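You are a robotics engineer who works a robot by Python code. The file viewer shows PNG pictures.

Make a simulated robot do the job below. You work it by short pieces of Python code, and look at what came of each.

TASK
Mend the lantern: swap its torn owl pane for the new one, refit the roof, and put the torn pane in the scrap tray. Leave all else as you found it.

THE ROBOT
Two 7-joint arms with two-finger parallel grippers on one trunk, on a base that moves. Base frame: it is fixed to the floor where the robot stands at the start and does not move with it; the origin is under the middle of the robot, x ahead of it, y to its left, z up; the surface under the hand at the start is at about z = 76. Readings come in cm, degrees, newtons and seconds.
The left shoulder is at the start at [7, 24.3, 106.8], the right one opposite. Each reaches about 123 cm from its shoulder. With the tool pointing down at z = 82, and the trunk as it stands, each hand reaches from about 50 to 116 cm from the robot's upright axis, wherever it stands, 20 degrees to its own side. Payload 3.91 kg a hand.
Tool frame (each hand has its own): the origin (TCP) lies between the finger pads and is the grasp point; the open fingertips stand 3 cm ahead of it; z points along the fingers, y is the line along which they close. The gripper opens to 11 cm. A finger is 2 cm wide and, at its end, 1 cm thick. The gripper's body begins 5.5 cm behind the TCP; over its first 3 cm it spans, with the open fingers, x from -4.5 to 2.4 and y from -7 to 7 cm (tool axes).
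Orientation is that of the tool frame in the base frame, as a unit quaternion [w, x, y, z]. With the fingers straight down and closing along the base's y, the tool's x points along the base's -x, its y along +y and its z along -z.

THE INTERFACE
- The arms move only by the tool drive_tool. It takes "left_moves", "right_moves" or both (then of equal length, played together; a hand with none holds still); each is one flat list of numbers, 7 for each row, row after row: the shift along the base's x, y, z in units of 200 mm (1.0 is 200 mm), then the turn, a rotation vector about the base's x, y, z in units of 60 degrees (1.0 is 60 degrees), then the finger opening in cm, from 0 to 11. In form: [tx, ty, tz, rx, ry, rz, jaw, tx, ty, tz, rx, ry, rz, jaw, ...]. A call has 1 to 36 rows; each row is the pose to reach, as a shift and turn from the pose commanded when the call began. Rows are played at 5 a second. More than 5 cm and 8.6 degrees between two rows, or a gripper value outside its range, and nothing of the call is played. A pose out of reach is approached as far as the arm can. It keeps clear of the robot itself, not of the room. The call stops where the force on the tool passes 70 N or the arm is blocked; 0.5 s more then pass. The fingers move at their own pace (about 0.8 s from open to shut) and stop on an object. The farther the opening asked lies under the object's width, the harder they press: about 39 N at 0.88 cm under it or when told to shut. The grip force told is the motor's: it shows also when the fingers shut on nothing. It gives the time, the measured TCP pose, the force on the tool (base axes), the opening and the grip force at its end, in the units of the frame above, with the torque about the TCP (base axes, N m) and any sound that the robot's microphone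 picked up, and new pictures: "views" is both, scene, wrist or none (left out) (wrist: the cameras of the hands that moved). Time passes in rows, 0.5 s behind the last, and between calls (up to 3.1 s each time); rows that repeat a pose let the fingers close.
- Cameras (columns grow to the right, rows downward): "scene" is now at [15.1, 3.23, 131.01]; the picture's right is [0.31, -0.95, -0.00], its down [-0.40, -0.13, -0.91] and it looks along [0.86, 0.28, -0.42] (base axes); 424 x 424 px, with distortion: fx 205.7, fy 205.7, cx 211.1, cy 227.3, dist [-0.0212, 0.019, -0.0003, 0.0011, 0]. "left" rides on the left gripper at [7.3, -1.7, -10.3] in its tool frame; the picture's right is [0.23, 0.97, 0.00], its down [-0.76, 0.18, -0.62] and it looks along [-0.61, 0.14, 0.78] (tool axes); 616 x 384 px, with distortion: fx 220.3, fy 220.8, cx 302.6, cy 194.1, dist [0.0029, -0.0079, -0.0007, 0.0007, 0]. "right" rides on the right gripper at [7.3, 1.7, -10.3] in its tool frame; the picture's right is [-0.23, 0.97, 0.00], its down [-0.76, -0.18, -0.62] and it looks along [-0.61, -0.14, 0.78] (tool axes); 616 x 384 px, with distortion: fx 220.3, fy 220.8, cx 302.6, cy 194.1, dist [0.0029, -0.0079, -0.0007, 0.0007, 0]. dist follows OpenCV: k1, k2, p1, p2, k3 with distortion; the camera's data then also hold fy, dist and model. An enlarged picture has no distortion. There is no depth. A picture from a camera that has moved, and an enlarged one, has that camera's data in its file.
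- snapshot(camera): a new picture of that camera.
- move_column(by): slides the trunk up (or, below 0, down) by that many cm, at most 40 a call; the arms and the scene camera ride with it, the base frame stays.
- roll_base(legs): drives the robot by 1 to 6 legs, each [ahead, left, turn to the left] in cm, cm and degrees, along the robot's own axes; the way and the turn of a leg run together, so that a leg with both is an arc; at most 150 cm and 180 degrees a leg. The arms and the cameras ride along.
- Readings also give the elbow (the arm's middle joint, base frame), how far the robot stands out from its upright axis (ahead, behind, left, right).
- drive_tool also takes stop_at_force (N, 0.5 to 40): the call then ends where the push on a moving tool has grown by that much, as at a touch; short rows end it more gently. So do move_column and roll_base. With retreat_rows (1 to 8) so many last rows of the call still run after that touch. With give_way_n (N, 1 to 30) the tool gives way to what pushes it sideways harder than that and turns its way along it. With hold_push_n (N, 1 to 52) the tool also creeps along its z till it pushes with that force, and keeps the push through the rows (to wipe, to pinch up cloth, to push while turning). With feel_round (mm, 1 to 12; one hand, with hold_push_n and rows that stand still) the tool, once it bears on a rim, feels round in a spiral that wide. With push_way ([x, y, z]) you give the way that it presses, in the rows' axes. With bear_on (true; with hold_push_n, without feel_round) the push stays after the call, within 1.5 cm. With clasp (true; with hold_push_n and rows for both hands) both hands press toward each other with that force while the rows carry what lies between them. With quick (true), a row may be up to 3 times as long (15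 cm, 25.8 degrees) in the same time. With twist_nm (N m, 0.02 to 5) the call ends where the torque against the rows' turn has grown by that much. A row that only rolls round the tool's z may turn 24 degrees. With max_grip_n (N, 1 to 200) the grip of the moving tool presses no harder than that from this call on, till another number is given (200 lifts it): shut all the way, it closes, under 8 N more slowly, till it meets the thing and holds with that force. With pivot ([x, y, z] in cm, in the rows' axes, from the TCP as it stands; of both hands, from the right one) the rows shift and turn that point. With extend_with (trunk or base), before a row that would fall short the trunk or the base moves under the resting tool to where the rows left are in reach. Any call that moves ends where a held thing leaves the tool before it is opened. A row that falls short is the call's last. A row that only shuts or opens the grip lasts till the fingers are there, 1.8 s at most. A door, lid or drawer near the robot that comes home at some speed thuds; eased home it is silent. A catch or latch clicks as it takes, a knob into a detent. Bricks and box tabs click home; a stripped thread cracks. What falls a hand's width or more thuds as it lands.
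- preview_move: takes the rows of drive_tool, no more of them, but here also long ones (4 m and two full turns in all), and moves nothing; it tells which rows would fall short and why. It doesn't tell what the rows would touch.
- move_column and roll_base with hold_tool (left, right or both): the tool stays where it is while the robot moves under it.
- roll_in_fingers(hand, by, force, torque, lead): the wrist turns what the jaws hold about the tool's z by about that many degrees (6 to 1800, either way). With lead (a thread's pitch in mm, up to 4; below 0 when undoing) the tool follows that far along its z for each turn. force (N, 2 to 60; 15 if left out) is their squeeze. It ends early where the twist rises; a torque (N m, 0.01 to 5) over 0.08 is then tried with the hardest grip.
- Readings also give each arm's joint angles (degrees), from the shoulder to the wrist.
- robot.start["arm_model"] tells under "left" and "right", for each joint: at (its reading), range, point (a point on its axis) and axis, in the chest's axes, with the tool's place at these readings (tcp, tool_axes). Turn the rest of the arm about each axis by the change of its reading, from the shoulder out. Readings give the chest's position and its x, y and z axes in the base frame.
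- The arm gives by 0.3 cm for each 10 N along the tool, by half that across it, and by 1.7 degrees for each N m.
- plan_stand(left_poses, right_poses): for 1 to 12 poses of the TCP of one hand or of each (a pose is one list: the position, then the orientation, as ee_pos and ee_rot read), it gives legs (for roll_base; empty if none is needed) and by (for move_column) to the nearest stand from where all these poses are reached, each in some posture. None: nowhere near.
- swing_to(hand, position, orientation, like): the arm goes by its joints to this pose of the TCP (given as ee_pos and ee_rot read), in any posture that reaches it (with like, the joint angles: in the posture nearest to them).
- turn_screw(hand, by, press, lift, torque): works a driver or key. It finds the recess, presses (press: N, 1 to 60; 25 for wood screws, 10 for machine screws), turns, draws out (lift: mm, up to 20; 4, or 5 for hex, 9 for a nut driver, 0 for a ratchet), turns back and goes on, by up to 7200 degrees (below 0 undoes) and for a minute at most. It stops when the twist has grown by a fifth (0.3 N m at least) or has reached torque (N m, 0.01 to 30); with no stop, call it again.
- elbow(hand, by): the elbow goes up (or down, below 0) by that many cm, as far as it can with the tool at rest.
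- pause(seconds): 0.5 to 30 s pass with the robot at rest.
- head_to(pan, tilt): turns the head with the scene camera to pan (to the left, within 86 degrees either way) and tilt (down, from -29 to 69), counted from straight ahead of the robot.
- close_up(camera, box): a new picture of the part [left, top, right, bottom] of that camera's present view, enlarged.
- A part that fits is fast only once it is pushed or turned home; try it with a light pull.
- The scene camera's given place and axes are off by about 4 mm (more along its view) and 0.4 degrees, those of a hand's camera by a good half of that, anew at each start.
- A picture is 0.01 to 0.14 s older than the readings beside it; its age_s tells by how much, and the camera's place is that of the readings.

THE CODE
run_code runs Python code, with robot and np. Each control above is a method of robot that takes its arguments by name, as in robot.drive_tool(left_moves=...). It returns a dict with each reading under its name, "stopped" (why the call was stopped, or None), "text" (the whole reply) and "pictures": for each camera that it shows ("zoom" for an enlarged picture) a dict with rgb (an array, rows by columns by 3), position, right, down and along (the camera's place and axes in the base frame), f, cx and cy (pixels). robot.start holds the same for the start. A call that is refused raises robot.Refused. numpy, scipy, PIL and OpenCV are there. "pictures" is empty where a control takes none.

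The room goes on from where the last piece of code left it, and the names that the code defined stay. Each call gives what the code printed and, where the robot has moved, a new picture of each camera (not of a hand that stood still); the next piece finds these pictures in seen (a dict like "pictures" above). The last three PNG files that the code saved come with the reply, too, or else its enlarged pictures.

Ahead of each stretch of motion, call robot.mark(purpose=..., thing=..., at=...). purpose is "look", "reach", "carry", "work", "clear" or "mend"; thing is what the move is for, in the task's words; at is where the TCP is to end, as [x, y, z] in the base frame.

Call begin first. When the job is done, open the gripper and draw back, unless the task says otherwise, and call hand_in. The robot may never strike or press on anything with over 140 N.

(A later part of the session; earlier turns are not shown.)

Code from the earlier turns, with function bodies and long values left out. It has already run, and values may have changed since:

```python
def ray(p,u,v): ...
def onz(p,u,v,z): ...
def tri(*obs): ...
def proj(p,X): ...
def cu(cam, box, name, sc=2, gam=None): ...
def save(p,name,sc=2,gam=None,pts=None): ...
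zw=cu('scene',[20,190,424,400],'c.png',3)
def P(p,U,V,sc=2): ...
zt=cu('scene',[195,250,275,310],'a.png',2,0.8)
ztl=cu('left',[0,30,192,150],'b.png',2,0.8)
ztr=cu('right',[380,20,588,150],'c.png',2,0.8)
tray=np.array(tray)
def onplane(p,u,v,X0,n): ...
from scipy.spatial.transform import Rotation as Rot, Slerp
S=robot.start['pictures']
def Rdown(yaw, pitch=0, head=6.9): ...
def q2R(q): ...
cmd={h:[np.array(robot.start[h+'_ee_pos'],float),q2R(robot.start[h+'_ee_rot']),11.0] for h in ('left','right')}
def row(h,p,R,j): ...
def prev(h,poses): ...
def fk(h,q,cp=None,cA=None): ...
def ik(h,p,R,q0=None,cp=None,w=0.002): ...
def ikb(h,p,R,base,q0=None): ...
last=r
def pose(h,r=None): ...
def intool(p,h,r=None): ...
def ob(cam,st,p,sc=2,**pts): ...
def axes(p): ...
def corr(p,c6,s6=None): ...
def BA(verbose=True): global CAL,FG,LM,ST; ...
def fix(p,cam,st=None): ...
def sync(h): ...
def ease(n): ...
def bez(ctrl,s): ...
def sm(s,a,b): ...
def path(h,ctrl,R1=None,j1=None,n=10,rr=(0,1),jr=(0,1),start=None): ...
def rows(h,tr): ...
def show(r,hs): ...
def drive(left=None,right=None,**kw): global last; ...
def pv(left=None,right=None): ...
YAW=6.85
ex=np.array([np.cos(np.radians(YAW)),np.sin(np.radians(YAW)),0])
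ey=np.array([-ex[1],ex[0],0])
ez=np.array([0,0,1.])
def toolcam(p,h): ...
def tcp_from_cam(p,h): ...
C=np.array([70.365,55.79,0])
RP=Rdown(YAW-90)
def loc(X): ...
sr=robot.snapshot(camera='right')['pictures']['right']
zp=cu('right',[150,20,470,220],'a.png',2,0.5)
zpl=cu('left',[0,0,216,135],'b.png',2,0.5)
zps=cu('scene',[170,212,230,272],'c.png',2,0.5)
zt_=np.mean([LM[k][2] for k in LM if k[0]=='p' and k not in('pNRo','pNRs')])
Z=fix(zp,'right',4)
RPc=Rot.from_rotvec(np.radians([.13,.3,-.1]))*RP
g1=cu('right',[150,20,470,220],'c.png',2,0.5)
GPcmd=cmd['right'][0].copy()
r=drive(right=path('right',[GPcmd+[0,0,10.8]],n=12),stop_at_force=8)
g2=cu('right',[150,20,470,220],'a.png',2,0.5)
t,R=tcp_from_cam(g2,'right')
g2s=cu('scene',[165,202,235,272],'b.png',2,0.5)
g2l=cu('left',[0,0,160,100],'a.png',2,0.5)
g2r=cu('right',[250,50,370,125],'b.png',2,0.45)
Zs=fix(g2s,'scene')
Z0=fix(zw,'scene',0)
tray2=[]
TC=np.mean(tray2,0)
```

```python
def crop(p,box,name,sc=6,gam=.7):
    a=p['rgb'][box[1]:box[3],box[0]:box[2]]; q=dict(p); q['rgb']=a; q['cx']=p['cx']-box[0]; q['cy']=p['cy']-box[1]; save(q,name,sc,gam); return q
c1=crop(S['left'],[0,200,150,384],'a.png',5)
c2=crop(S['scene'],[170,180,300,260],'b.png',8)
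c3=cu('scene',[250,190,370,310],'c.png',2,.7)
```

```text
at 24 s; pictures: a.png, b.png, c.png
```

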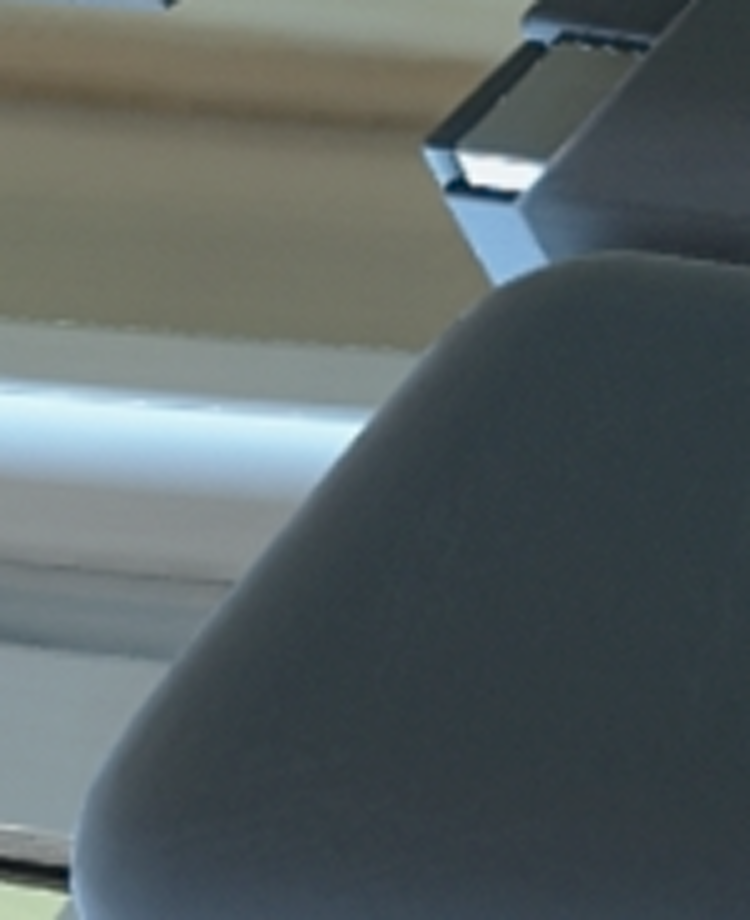

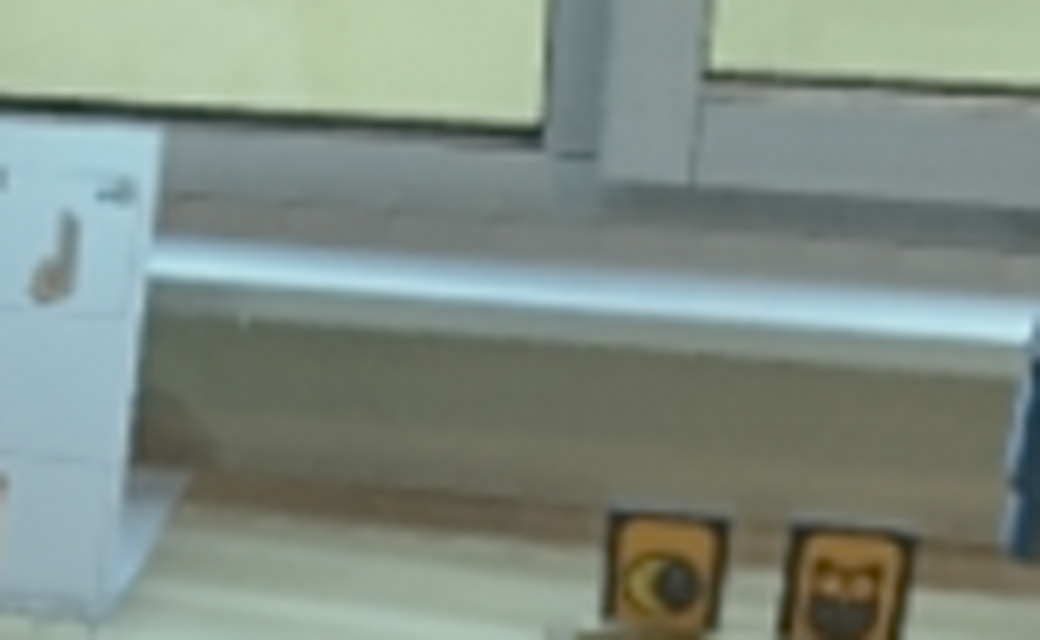

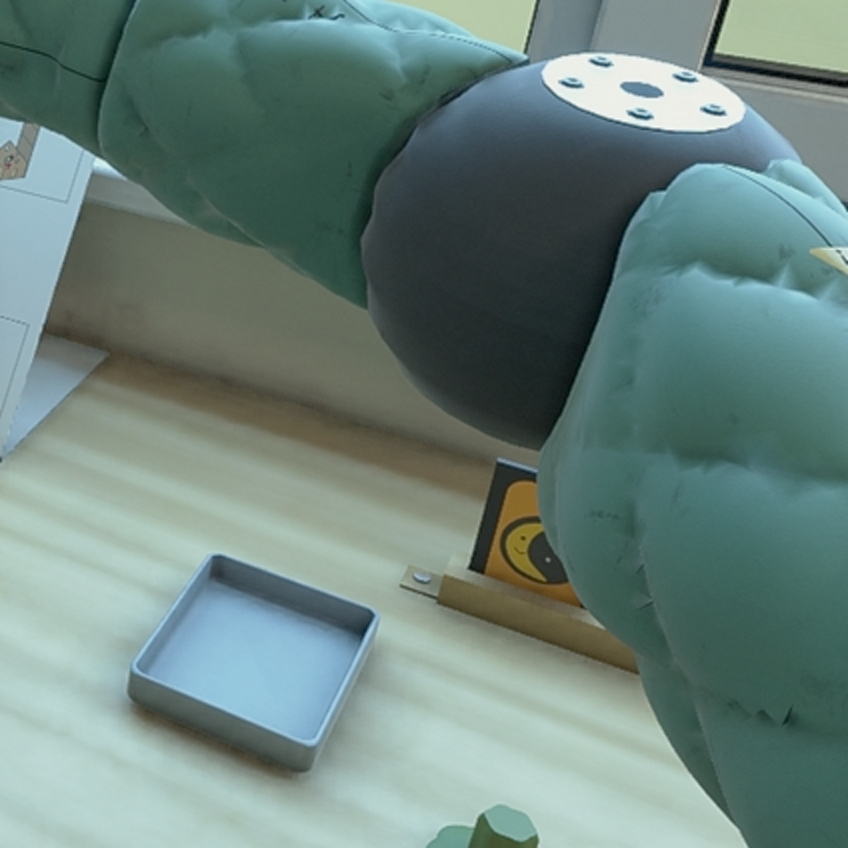

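```python
c1=crop(sr,[0,250,140,340],'a.png',8)
c2=crop(zw,[330,160,400,215],'b.png',12)
print('wall',loc(onz(*P(Z0,700,609,3),76)))
print(loc(tri((fix(sr,'right',1),2,288),P(Z0,1120,558,3))[0]),tri((fix(sr,'right',1),2,288),P(Z0,1120,558,3)))
def W(x,y,z): return C+x*ex+y*ey+z*ez
base=last['robot x, y, heading']; print(base)
for pit in (-45,-50,-55):
    R=Rdown(YAW-90,pit,YAW); B=W(1.9,-37.07,76.5); T=B-11.2*R.apply([0,0,1])
    print(pit,loc(T),'wrist',loc(T+R.apply([0,0,-19])),'body corners',[loc(T+R.apply(v)) for v in ([-2.5,7,-5.5],[-4.5,2,-5.5],[-2.5,7,-11],[0,2,3])])
    print(ikb('right',T,R,base,last['right_joint angles']))
```

```text
wall [ 37.418 -42.414  76.   ]
[ 32.995 -99.901  93.117] (array([115.04 , -39.463,  93.117]), [0.13, 0.13])
[2.2, -11.58, 24.7]
-45 [  9.82 -37.07  84.42] wrist [ 23.255 -37.07   97.855] body corners [array([ 18.658, -39.57 ,  83.359]), array([ 15.123, -41.57 ,  86.894]), array([ 22.548, -39.57 ,  87.248]), array([  9.112, -37.07 ,  80.884])]
(array([ 80.07 ,  17.533, -80.141,  55.712, -62.197, 114.007, -26.013]), np.float64(0.0), array([ 71.25 , -20.627,  98.386]), np.float64(101.7))
-50 [ 10.48  -37.07   83.699] wrist [ 25.035 -37.07   95.912] body corners [array([ 19.192, -39.57 ,  81.872]), array([ 15.979, -41.57 ,  85.702]), array([ 23.406, -39.57 ,  85.408]), array([  9.467, -37.07 ,  80.239])]
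(array([ 81.967,  15.89 , -86.357,  50.568, -54.76 , 115.   , -29.129]), np.float64(0.0), array([ 71.098, -18.979,  99.665]), np.float64(100.1))
-55 [ 11.075 -37.07   82.924] wrist [ 26.638 -37.07   93.822] body corners [array([ 19.595, -39.57 ,  80.345]), array([ 16.727, -41.57 ,  84.44 ]), array([ 24.1  , -39.57 ,  83.499]), array([  9.764, -37.07 ,  79.565])]
(array([ 85.896,  13.468, -99.527,  45.098, -42.067, 115.   , -34.471]), np.float64(0.0), array([ 70.833, -16.671, 102.402]), np.float64(97.7))
at 24 s; pictures: a.png, b.png
```

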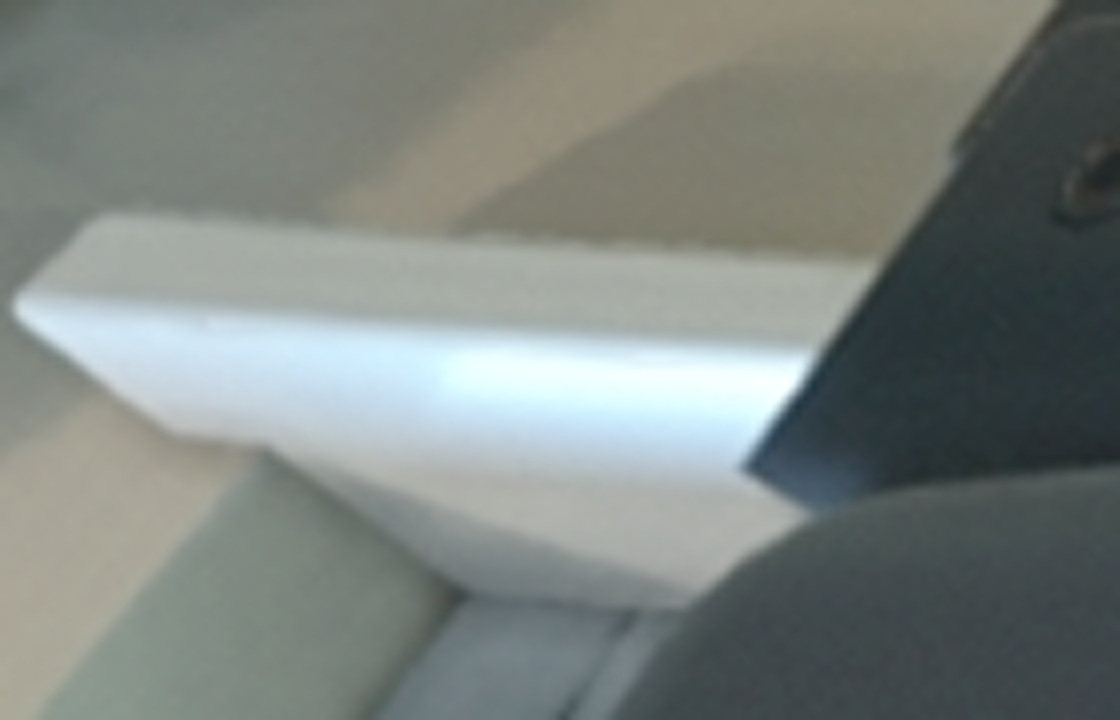

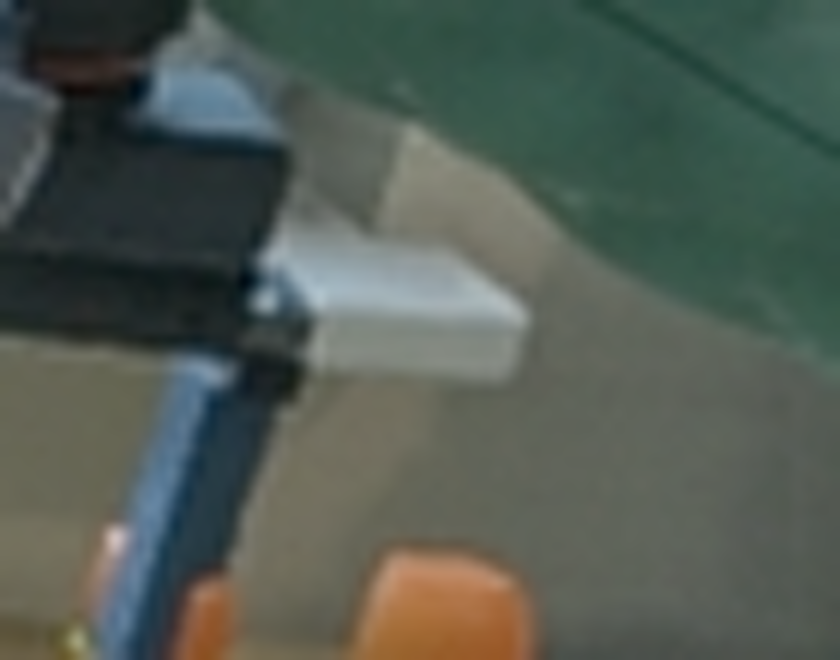

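```python
print('floor',loc(tri(P(fix(zt,'scene',0),213,283),P(fix(ztr,'right',0),878,600))[0]))
RT=Rdown(YAW-90,-42,YAW)
B0=cmd['right'][0]+11.2*cmd['right'][1].apply([0,0,1])
tb=path('right',[B0+[0,0,5],W(-3,-8,93),W(3,-37,90),W(2.6,-37,83),W(1.9,-37.0,76.55)],RT,0,n=19,rr=(.15,.9),start=(B0,cmd['right'][1],0))
tr=[(p-11.2*R.apply([0,0,1]),R,j) for p,R,j in tb]
for a,b in zip(tb[::2],tr[::2]): print(loc(a[0]),loc(b[0]))
pr=robot.preview_move(right_moves=rows('right',tr)); print(pr['text'])
if 'every row' in pr['text']:
    robot.mark(purpose='carry',thing='torn owl pane',at=tr[-1][0].tolist())
    r=drive(right=tr)
    a=cu('right',[200,10,420,150],'a.png',2,0.7)
    b=cu('scene',[245,205,355,315],'b.png',2,0.7)
    t,R=tcp_from_cam(a,'right'); print(loc(t),loc(t+R.apply([0,0,11.2])))
```

```text
floor [ 13.312 -32.43   76.494]
[-3.758  0.053 88.17 ] [-3.703  0.021 99.37 ]
[-3.557 -1.477 90.264] [ -3.502  -1.509 101.464]
[-2.833 -6.101 91.275] [ -2.546  -6.133 102.471]
[ -1.78  -12.281  91.145] [ -0.023 -12.308 102.207]
[ -0.56  -19.187  90.171] [  2.819 -19.208 100.849]
[  0.665 -26.093  88.375] [  5.625 -26.107  98.417]
[  1.69  -32.156  85.605] [  8.022 -32.163  94.843]
[  2.188 -36.06   81.673] [  9.566 -36.061  90.099]
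[  2.043 -36.977  77.97 ] [  9.537 -36.977  86.293]
[  1.9  -37.    76.55] [  9.394 -37.     84.873]
every row is in reach
t 28.0 stopped: None
right_ee_pos: [84.1, 19.89, 84.98]
right_ee_rot: [-0.237, 0.619, 0.698, -0.27]
right_wrist_force: [-0.5, 0.1, -0.4]
right_ft_torque: [0.02, -0.04, 0.01]
right_width: 0.32
right_grasp_force: 20.2
right_joint angles: [87.2, 21.1, -92.5, 63.1, -54.1, 105.7, -26.3]
right_elbow: [72.51, -23.67, 104.33]
right joints allow a turn about the tool's z of: [220.0, -150.0]
right err [-0.005 -0.285  0.107] [-0.209  0.098  0.091]
[  9.153 -37.199  85.239] [  1.648 -37.223  76.925]
at 28 s; pictures: scene, right, a.png, b.png
```

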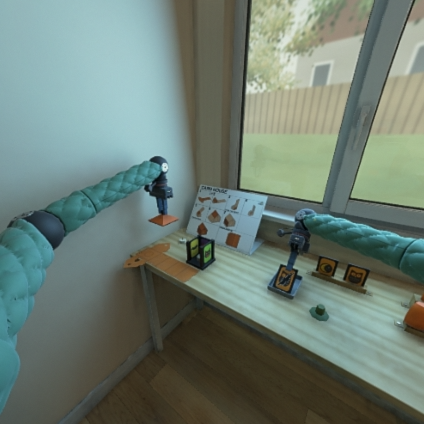

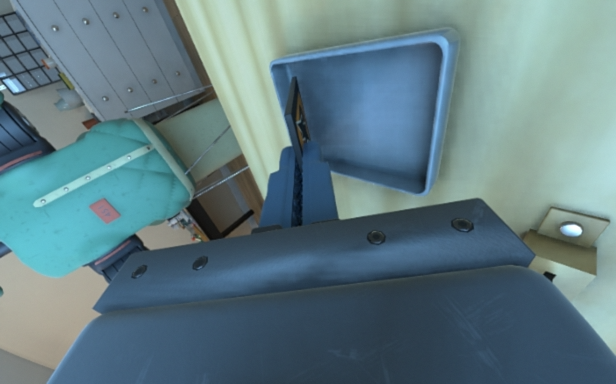

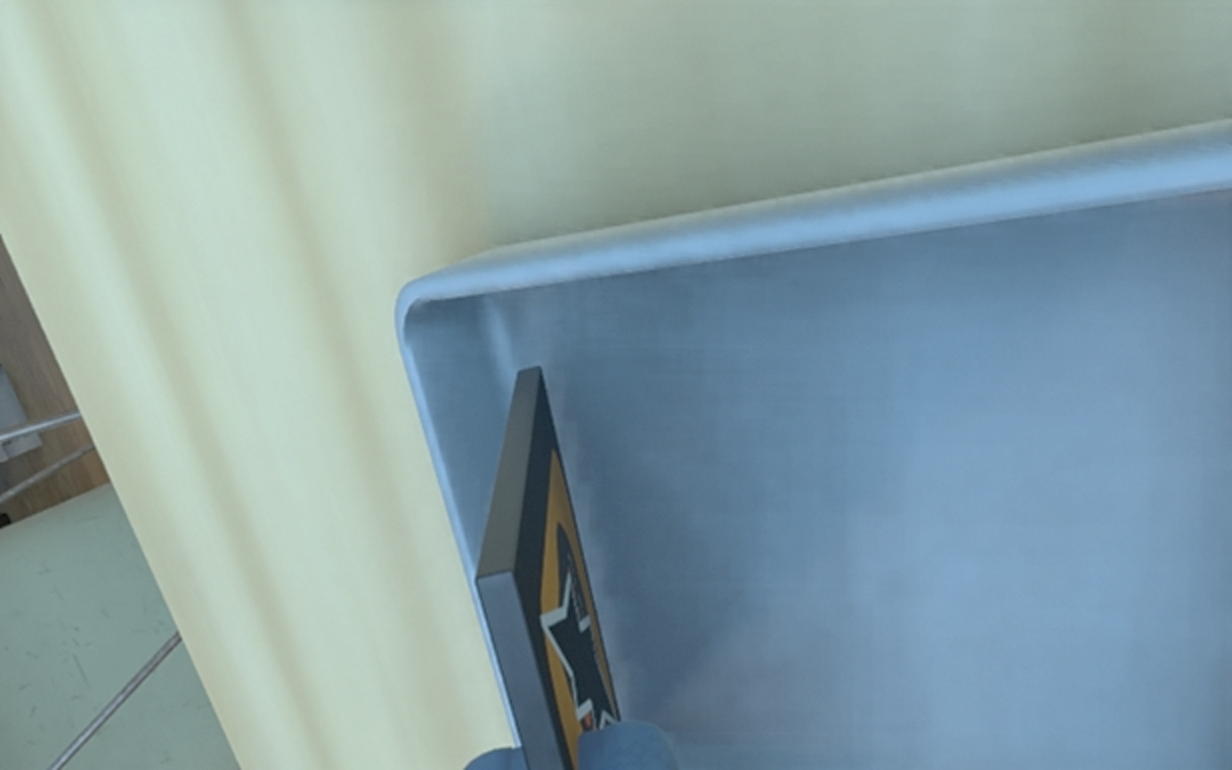

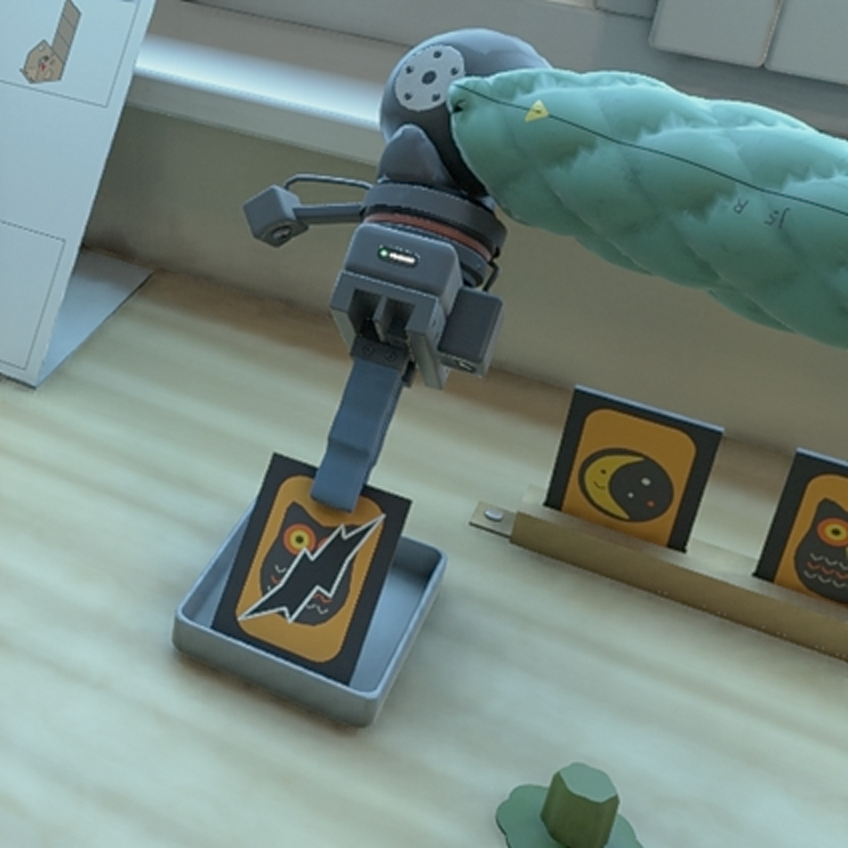

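```python
p0=cmd['right'][0].copy(); u=-RT.apply([0,0,1])
end=p0+3.2*u+[0,0,.3]
robot.mark(purpose='clear',thing='torn owl pane',at=end.tolist())
p1=p0-[0,0,.25]
tr=[(p1,RT,1.2),(p1,RT,2.6)]+path('right',[p1+2*u,end],n=4,start=(p1,RT,2.6))
r=drive(right=tr)
b=cu('scene',[255,235,335,315],'b.png',2,0.7)
c=cu('scene',[305,238,377,310],'c.png',2,0.7)
```

```text
t 30.3 stopped: None
right_ee_pos: [86.08, 20.25, 87.63]
right_ee_rot: [-0.237, 0.62, 0.698, -0.27]
right_wrist_force: [0.0, -0.5, -0.2]
right_ft_torque: [-0.01, 0.02, 0.05]
right_width: 2.62
right_grasp_force: 0.0
right_joint angles: [88.5, 19.5, -91.9, 58.6, -53.9, 108.8, -27.8]
right_elbow: [72.3, -22.13, 105.46]
right joints allow a turn about the tool's z of: [220.0, -140.0]
right err [-0.151 -0.18   0.079] [-0.236  0.067  0.01 ]
at 30 s; pictures: scene, right, b.png, c.png
```

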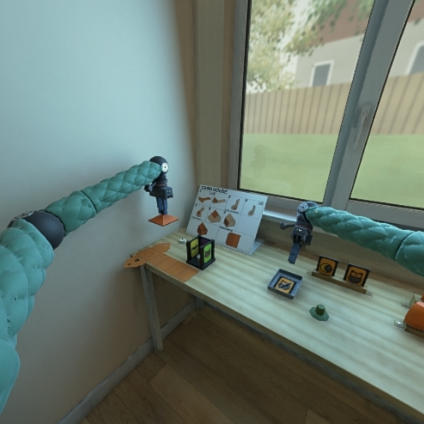

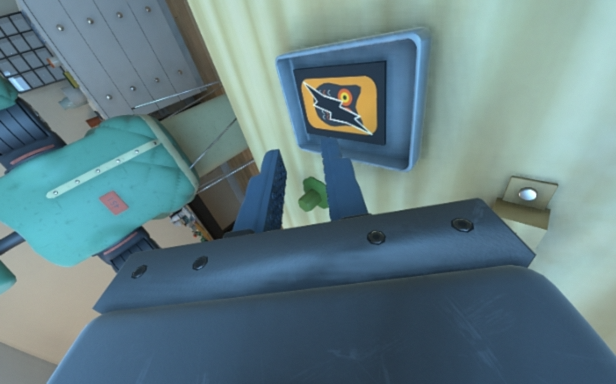

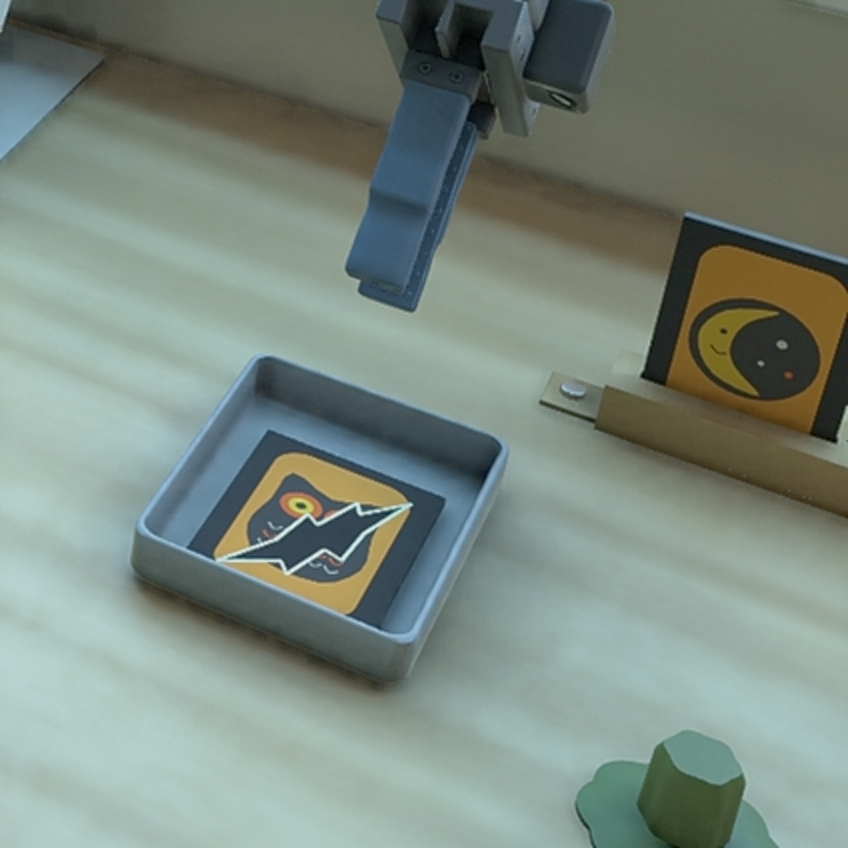

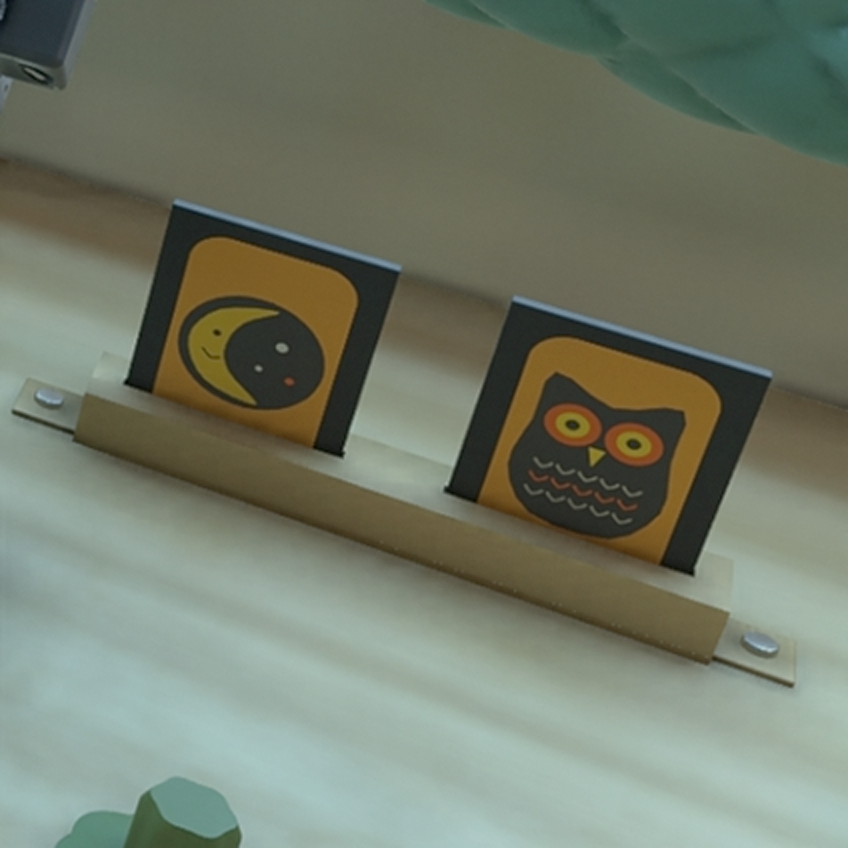

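```python
NP=W(21.42,-58.35,87.15)
RPc=Rot.from_rotvec(np.radians([.22,.15,.1]))*RP
tr=path('right',[W(13,-37.5,93),W(19,-50,96),W(21.42,-58.35,96),W(21.42,-58.35,93),NP],RPc,2.6,n=15,rr=(0,.7))
for p,R,j in tr: print(loc(p),loc(p+R.apply([-1,2.3,3])),loc(p+R.apply([-2.5,7,-5.5])))
pr=robot.preview_move(right_moves=rows('right',tr)); print(pr['text'])
if 'every row' in pr['text']:
    robot.mark(purpose='reach',thing='new owl pane',at=NP.tolist())
    r=drive(right=tr)
    n1=cu('right',[190,80,430,230],'a.png',2,0.5)
    n1s=cu('scene',[322,238,394,310],'b.png',2,0.6)
    t,R=tcp_from_cam(n1,'right'); print(loc(t),np.degrees((R*RP.inv()).as_rotvec()))
```

```text
[ 11.646 -37.058  87.926] [ 11.398 -38.057  84.154] [ 20.535 -39.558  87.447]
[ 12.026 -37.43   88.897] [ 11.92  -38.429  85.118] [ 20.927 -39.93   88.751]
[ 12.712 -38.4    90.13 ] [ 12.825 -39.398  86.351] [ 21.607 -40.9    90.498]
[ 13.643 -39.99   91.352] [ 14.036 -40.986  87.591] [ 22.486 -42.49   92.38 ]
[ 14.734 -42.081  92.443] [ 15.454 -43.074  88.73 ] [ 23.453 -44.581  94.239]
[ 15.916 -44.538  93.351] [ 16.992 -45.529  89.725] [ 24.42 -47.04  95.98]
[ 17.131 -47.238  94.037] [ 18.573 -48.227  90.539] [ 25.323 -49.741  97.52 ]
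[ 18.329 -50.061  94.446] [ 20.127 -51.048  91.117] [ 26.114 -52.567  98.762]
[ 19.458 -52.882  94.481] [ 21.587 -53.866  91.352] [ 26.761 -55.39   99.568]
[ 20.448 -55.513  93.928] [ 22.743 -56.496  90.919] [ 27.464 -58.023  99.403]
[ 21.134 -57.465  92.421] [ 23.429 -58.449  89.412] [ 28.15  -59.976  97.895]
[ 21.374 -58.201  90.367] [ 23.669 -59.184  87.358] [ 28.39  -60.711  95.842]
[ 21.416 -58.337  88.656] [ 23.711 -59.321  85.647] [ 28.432 -60.847  94.131]
[ 21.42  -58.35   87.545] [ 23.715 -59.333  84.536] [ 28.436 -60.86   93.02 ]
[ 21.42 -58.35  87.15] [ 23.715 -59.334  84.141] [ 28.436 -60.86   92.625]
every row is in reach
t 33.6 stopped: None
right_ee_pos: [98.44, 0.07, 87.4]
right_ee_rot: [0.0, 0.664, 0.748, -0.002]
right_wrist_force: [-0.9, -0.7, 0.4]
right_ft_torque: [0.0, 0.0, 0.04]
right_width: 2.62
right_grasp_force: 0.0
right_joint angles: [96.0, 41.9, -99.0, 80.7, -85.0, 85.5, -33.9]
right_elbow: [71.44, -42.85, 110.77]
right joints allow a turn about the tool's z of: [210.0, -130.0]
right err [-0.152 -0.341  0.25 ] [-0.392  0.002 -0.14 ]
[ 21.262 -58.653  87.314] [-0.082  0.191  0.064]
at 34 s; pictures: scene, right, a.png, b.png
```

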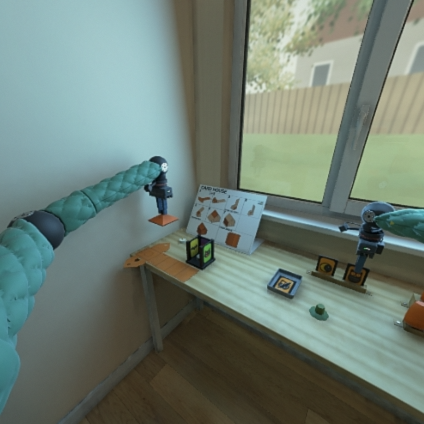

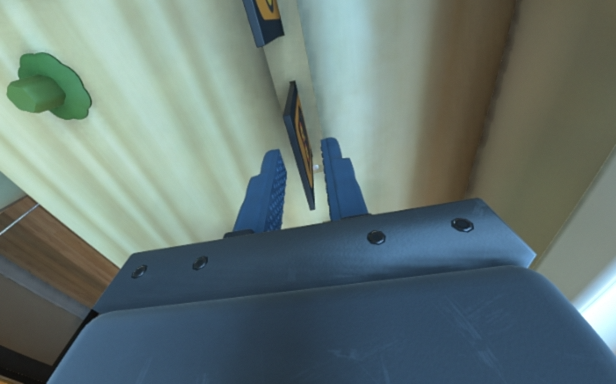

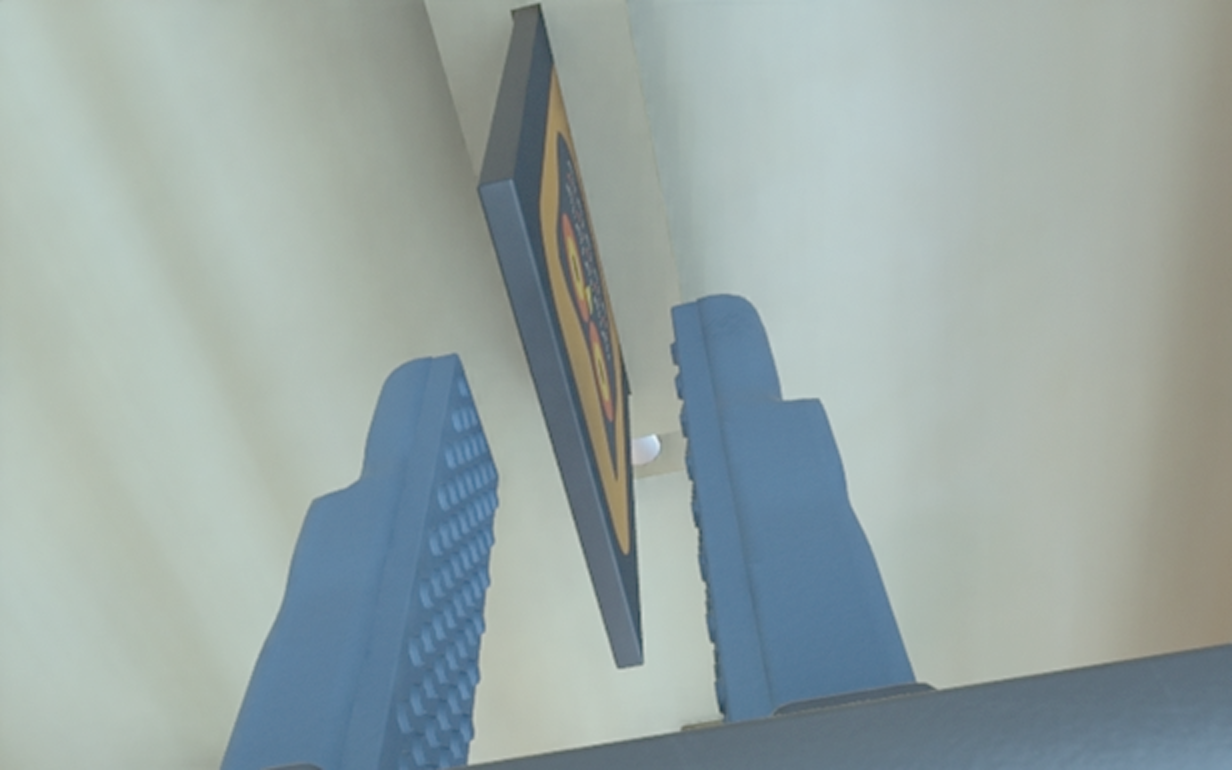

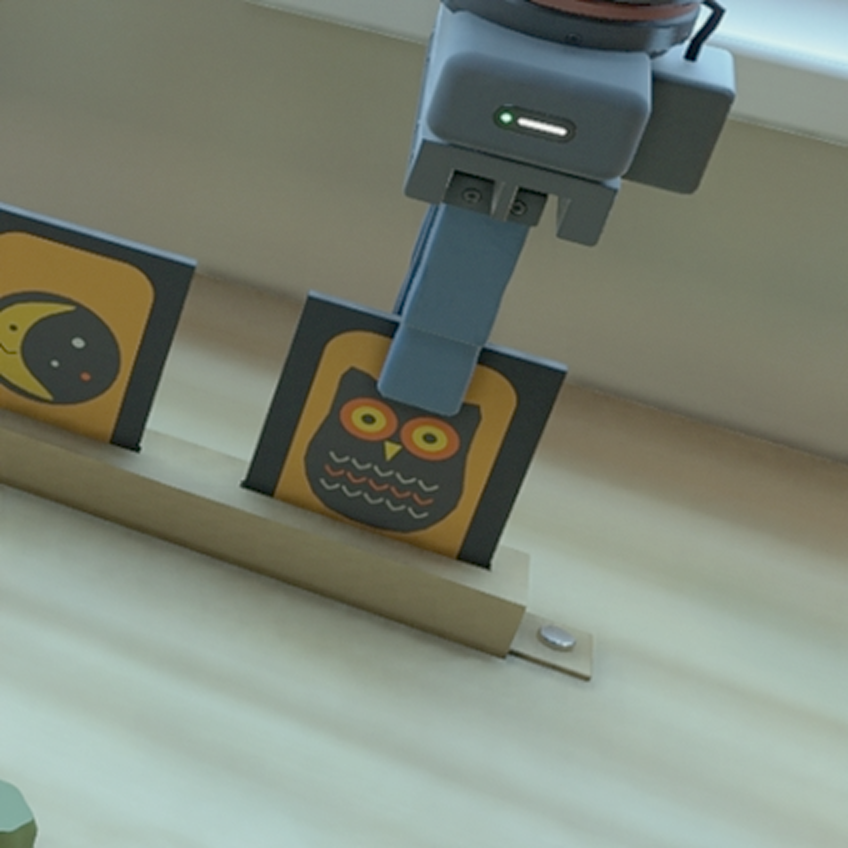

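```python
T=toolcam(n1,'right')
for z in (1.3,1.5,1.7):
    c=np.array([onz(*P(T,*uv),z) for uv in [(477,188),(513,179),(616,668),(643,664)]]); print(z,c.round(3).tolist(),c.mean(0),(c[0]+c[1]-c[2]-c[3])/2)
print('slot level',[onz(*P(T,*uv),9.3) for uv in [(513,10),(539,4)]])
T2=toolcam(g2r,'right')
print('torn in hand',[onz(*P(T2,*uv),1.52) for uv in [(351,668),(423,651)]],[onz(*P(T2,*uv),11.17) for uv in [(428,279),(472,269)]])
```

```text
1.3 [[3.513, -0.245, 1.3], [3.517, 0.133, 1.3], [-3.221, -0.26, 1.3], [-3.233, 0.114, 1.3]] [ 0.144 -0.065  1.3  ] [6.742 0.017 0.   ]
1.5 [[3.45, -0.279, 1.5], [3.454, 0.105, 1.5], [-3.403, -0.295, 1.5], [-3.414, 0.086, 1.5]] [ 0.022 -0.096  1.5  ] [6.86  0.018 0.   ]
1.7 [[3.387, -0.313, 1.7], [3.39, 0.078, 1.7], [-3.584, -0.329, 1.7], [-3.596, 0.058, 1.7]] [-0.101 -0.126  1.7  ] [6.978 0.018 0.   ]
slot level [array([ 3.524, -0.265,  9.3  ]), array([3.513, 0.151, 9.3  ])]
torn in hand [array([ 3.496, -0.192,  1.52 ]), array([3.495, 0.189, 1.52 ])] [array([ 3.49 , -0.202, 11.17 ]), array([ 3.478,  0.179, 11.17 ])]
at 34 s; pictures: none, as the robot has not moved
```

```python
r=drive(right=[(cmd['right'][0]-.06*ex+.06*ey,RPc,0)],max_grip_n=25)
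assert .1<r['right_width']<.6 and np.linalg.norm(r['right_wrist_force'])<6
HOV=GPcmd+[0,0,10.8]-.03*ex+.1*ey
robot.mark(purpose='carry',thing='new owl pane',at=HOV.tolist())
p0=cmd['right'][0].copy()
up=[(p0+[0,0,z],RPc,0) for z in (.3,1.0,2.0,3.2)]
n=18; tt=np.arange(1,n+1)/n; s=tt*tt*(3-2*tt)+.33*tt*(1-tt)**2
pts=bez([p0+[0,0,3.2],p0+[0,0,9],W(12,-56,101),W(0,-25,102.5),HOV+[0,0,4]-4*ey,HOV+[0,0,3],HOV],s)
tr=up+[(p,RPc,0) for p in pts]
for p,R,j in tr: print(loc(p)-[0,0,11.1])
pr=robot.preview_move(right_moves=rows('right',tr)); print(pr['text'])
```

```text
t 35.4 stopped: None
right_ee_pos: [98.51, 0.1, 87.22]
right_ee_rot: [0.001, 0.664, 0.748, -0.001]
right_wrist_force: [-0.1, 0.0, 0.5]
right_ft_torque: [-0.02, 0.05, 0.02]
right_width: 0.3
right_grasp_force: 24.4
right_joint angles: [96.0, 41.9, -99.0, 80.9, -85.2, 85.4, -33.7]
right_elbow: [71.44, -42.85, 110.77]
right joints allow a turn about the tool's z of: [210.0, -130.0]
right err [-0.015 -0.364  0.07 ] [-0.382 -0.16  -0.141]
[ 21.36 -58.29  76.35]
[ 21.36 -58.29  77.05]
[ 21.36 -58.29  78.05]
[ 21.36 -58.29  79.25]
[ 21.025 -58.143  80.951]
[ 19.717 -57.191  83.002]
[ 17.721 -55.11   84.78 ]
[ 15.449 -52.091  86.212]
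[ 13.093 -48.354  87.372]
[ 10.747 -44.07   88.318]
[  8.471 -39.388  89.088]
[  6.31  -34.445  89.706]
[  4.301 -29.37   90.187]
[  2.472 -24.293  90.541]
[  0.849 -19.338  90.771]
[ -0.549 -14.633  90.878]
[ -1.705 -10.304  90.85 ]
[-2.608 -6.48  90.667]
[-3.251 -3.301 90.281]
[-3.626 -0.963 89.57 ]
[-3.733  0.07  88.446]
[-3.735  0.14  87.9  ]
Traceback (most recent call last):
  File "code32", line 12, in <module>
    pr=robot.preview_move(right_moves=rows('right',tr)); print(pr['text'])
                                      ~~~~^^^^^^^^^^^^
  File "code15", line 23, in rows
    assert dp<5 and da<8.6,(h,dp,da)
           ^^^^^^^^^^^^^^^
AssertionError: ('right', np.float64(5.479019813225186), np.float64(0.0))
at 35 s; pictures: scene, right
```

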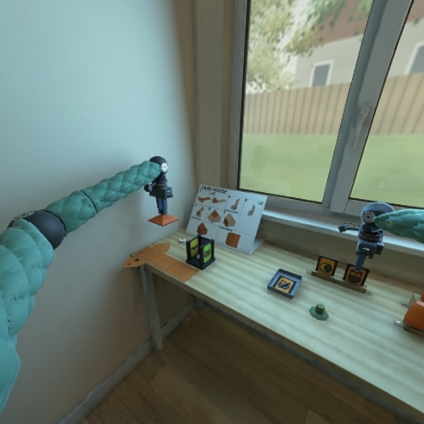

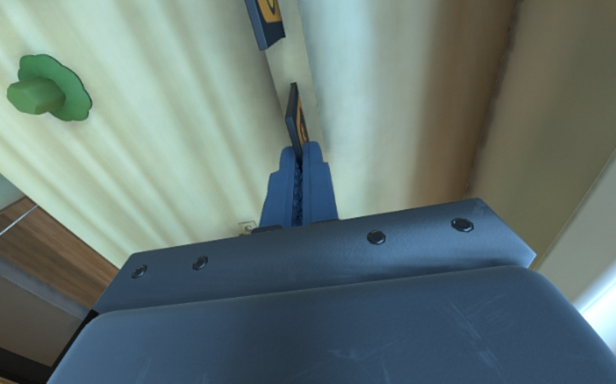

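```python
HOV=GPcmd+[0,0,10.5]-.03*ex+.1*ey
robot.mark(purpose='carry',thing='new owl pane',at=HOV.tolist())
n=22; tt=np.arange(1,n+1)/n; s=tt*tt*(3-2*tt)+.38*tt*(1-tt)**2
pts=bez([p0+[0,0,3.2],p0+[0,0,9],W(12,-57,101),W(0,-25,102.5),HOV+[0,0,4]-4*ey,HOV+[0,0,3],HOV],s)
tr=up+[(p,RPc,0) for p in pts]
pr=robot.preview_move(right_moves=rows('right',tr)); print(pr['text'])
if 'every row' in pr['text']:
    r=drive(right=tr)
    h1l=cu('left',[0,0,160,100],'a.png',2,0.5)
    h1r=cu('right',[250,50,370,125],'b.png',2,0.45)
    h1s=cu('scene',[165,202,235,272],'c.png',2,0.5)
    t,R=tcp_from_cam(h1r,'right'); print(loc(t),np.degrees((R*RP.inv()).as_rotvec()))
```

```text
every row is in reach
t 41.1 stopped: None
right_ee_pos: [66.47, 55.2, 98.86]
right_ee_rot: [-0.002, 0.663, 0.748, -0.001]
right_wrist_force: [0.5, -1.0, 0.4]
right_ft_torque: [-0.01, -0.02, -0.02]
right_width: 0.31
right_grasp_force: 23.8
right_joint angles: [101.3, -12.3, -94.5, 49.8, -77.4, 91.2, -10.2]
right_elbow: [59.1, 4.42, 116.78]
right joints allow a turn about the tool's z of: [190.0, -160.0]
right err [-0.17  -0.284  0.16 ] [-0.154  0.098 -0.055]
[-3.784  0.025 98.913] [0.162 0.253 0.183]
at 41 s; pictures: scene, right, a.png, b.png, c.png
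```

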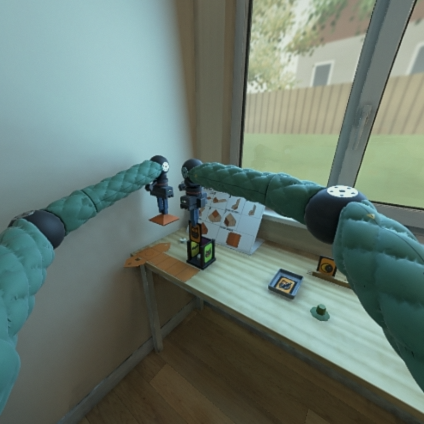

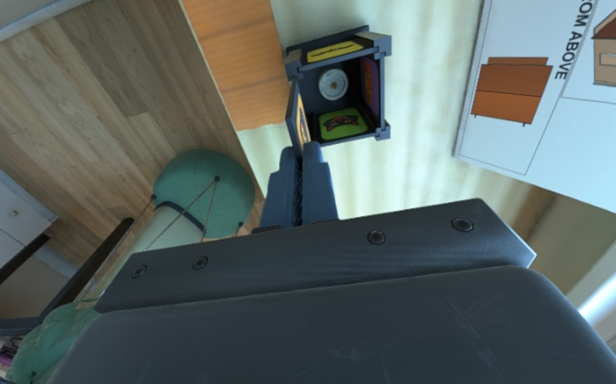

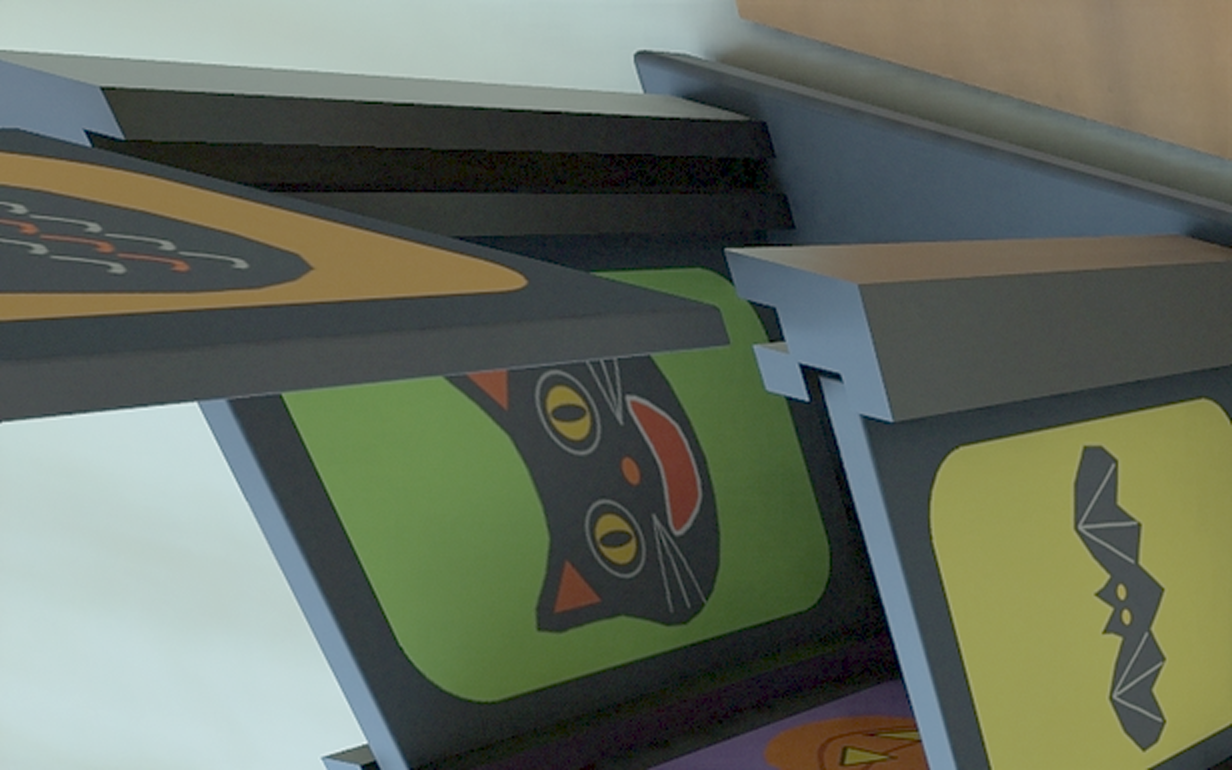

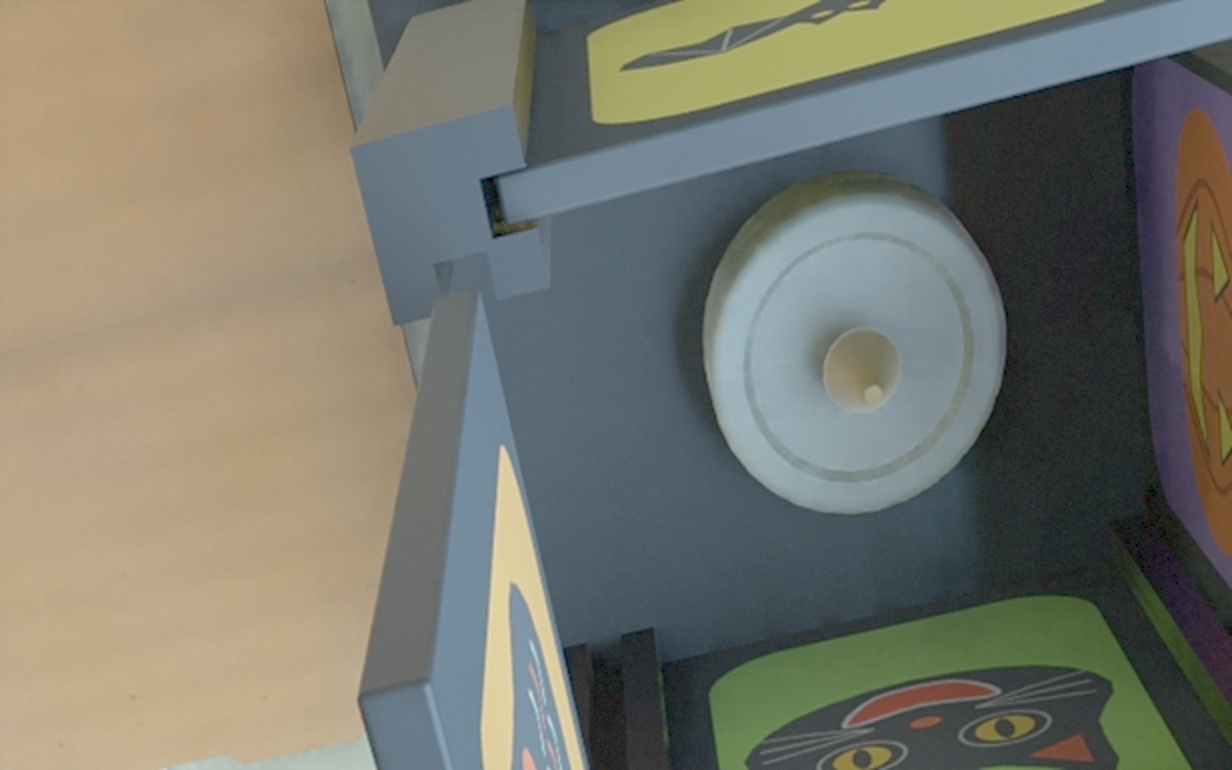

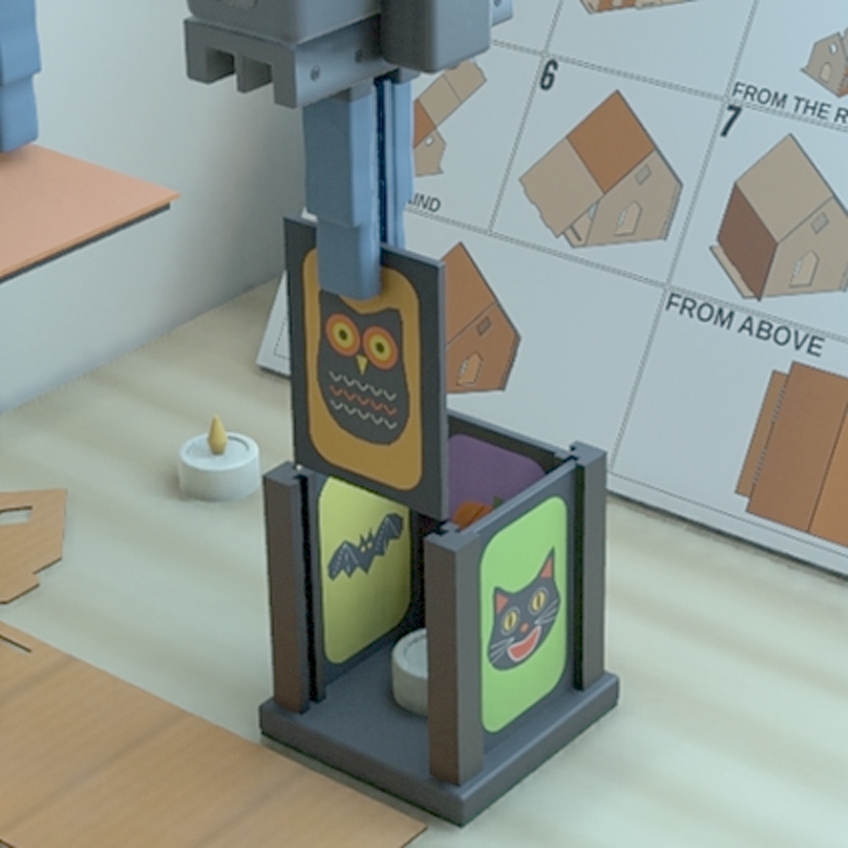

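```python
ZR=fix(h1r,'right');ZL=fix(h1l,'left');ZS=fix(h1s,'scene')
def T3(*o):
    X,e=tri(*o); return loc(X),e
print('post outer',T3(P(ZR,351,148),P(ZL,858,284)),'post inner',T3(P(ZR,394,325),P(ZL,724,248)))
so=T3(P(ZR,434,264),P(ZL,776,308)); si=T3(P(ZR,485,252),P(ZL,787,354)); print('slot',so,si,T3(P(ZR,497,300),P(ZL,753,345)))
po=T3(P(ZR,434,299),P(ZL,720,308)); pi_=T3(P(ZR,477,289),P(ZL,730,345)); print('pane',po,pi_)
zb=(po[0][2]+pi_[0][2])/2; zp_=(so[0][2]+si[0][2])/2
print('delta',(po[0]+pi_[0]-so[0]-si[0])/2)
print('pane edge',[loc(onz(*P(ZL,*uv),zb)) for uv in [(720,308),(590,273),(250,187),(20,129)]])
print('slot edge',[loc(onz(*P(ZL,*uv),zp_)) for uv in [(776,308),(739,298),(124,139),(85,130)]])
print('scene pane',[loc(onz(*P(ZS,*uv),zb)) for uv in [(296,463),(442,520)]],'posts',[loc(onz(*P(ZS,*uv),zp_)) for uv in [(262,473),(424,537),(455,549)]])
ZR2=fix(g2r,'right');ZL2=fix(g2l,'left')
print('old: slot',T3(P(ZR2,424,255),P(ZL2,772,308)),T3(P(ZR2,475,243),P(ZL2,784,354)),'pane',T3(P(ZR2,428,279),P(ZL2,715,316)),T3(P(ZR2,472,269),P(ZL2,726,354)))
crop(h1r,[160,60,300,180],'a.png',8,.45); crop(h1l,[330,110,470,220],'b.png',8,.5); crop(h1l,[0,20,160,120],'c.png',7,.5)
```

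```text
post outer (array([-4.508,  4.545, 87.268]), [0.05, 0.05]) post inner (array([-4.52 ,  3.162, 87.294]), [0.06, 0.06])
slot (array([-4.046,  3.553, 87.307]), [0.05, 0.05]) (array([-3.592,  3.551, 87.346]), [0.05, 0.05]) (array([-3.585,  3.159, 87.308]), [0.05, 0.05])
pane (array([-4.049,  3.408, 87.962]), [0.04, 0.04]) (array([-3.684,  3.397, 87.967]), [0.05, 0.05])
delta [-0.048 -0.149  0.638]
pane edge [array([-4.084,  3.385, 87.965]), array([-4.105,  2.07 , 87.965]), array([-4.102, -1.256, 87.965]), array([-4.099, -3.404, 87.965])]
slot edge [array([-4.091,  3.54 , 87.327]), array([-4.097,  3.149, 87.327]), array([-4.12 , -3.022, 87.327]), array([-4.11 , -3.398, 87.327])]
scene pane [array([-4.272,  3.104, 87.965]), array([-4.3  , -3.661, 87.965])] posts [array([-4.72 ,  4.385, 87.327]), array([-4.734, -3.198, 87.327]), array([-4.723, -4.562, 87.327])]
old: slot (array([-4.067,  3.283, 87.066]), [0.06, 0.06]) (array([-3.605,  3.273, 87.078]), [0.06, 0.06]) pane (array([-4.011,  3.233, 87.895]), [0.05, 0.05]) (array([-3.633,  3.215, 87.882]), [0.05, 0.05])
at 41 s; pictures: a.png, b.png, c.png
```

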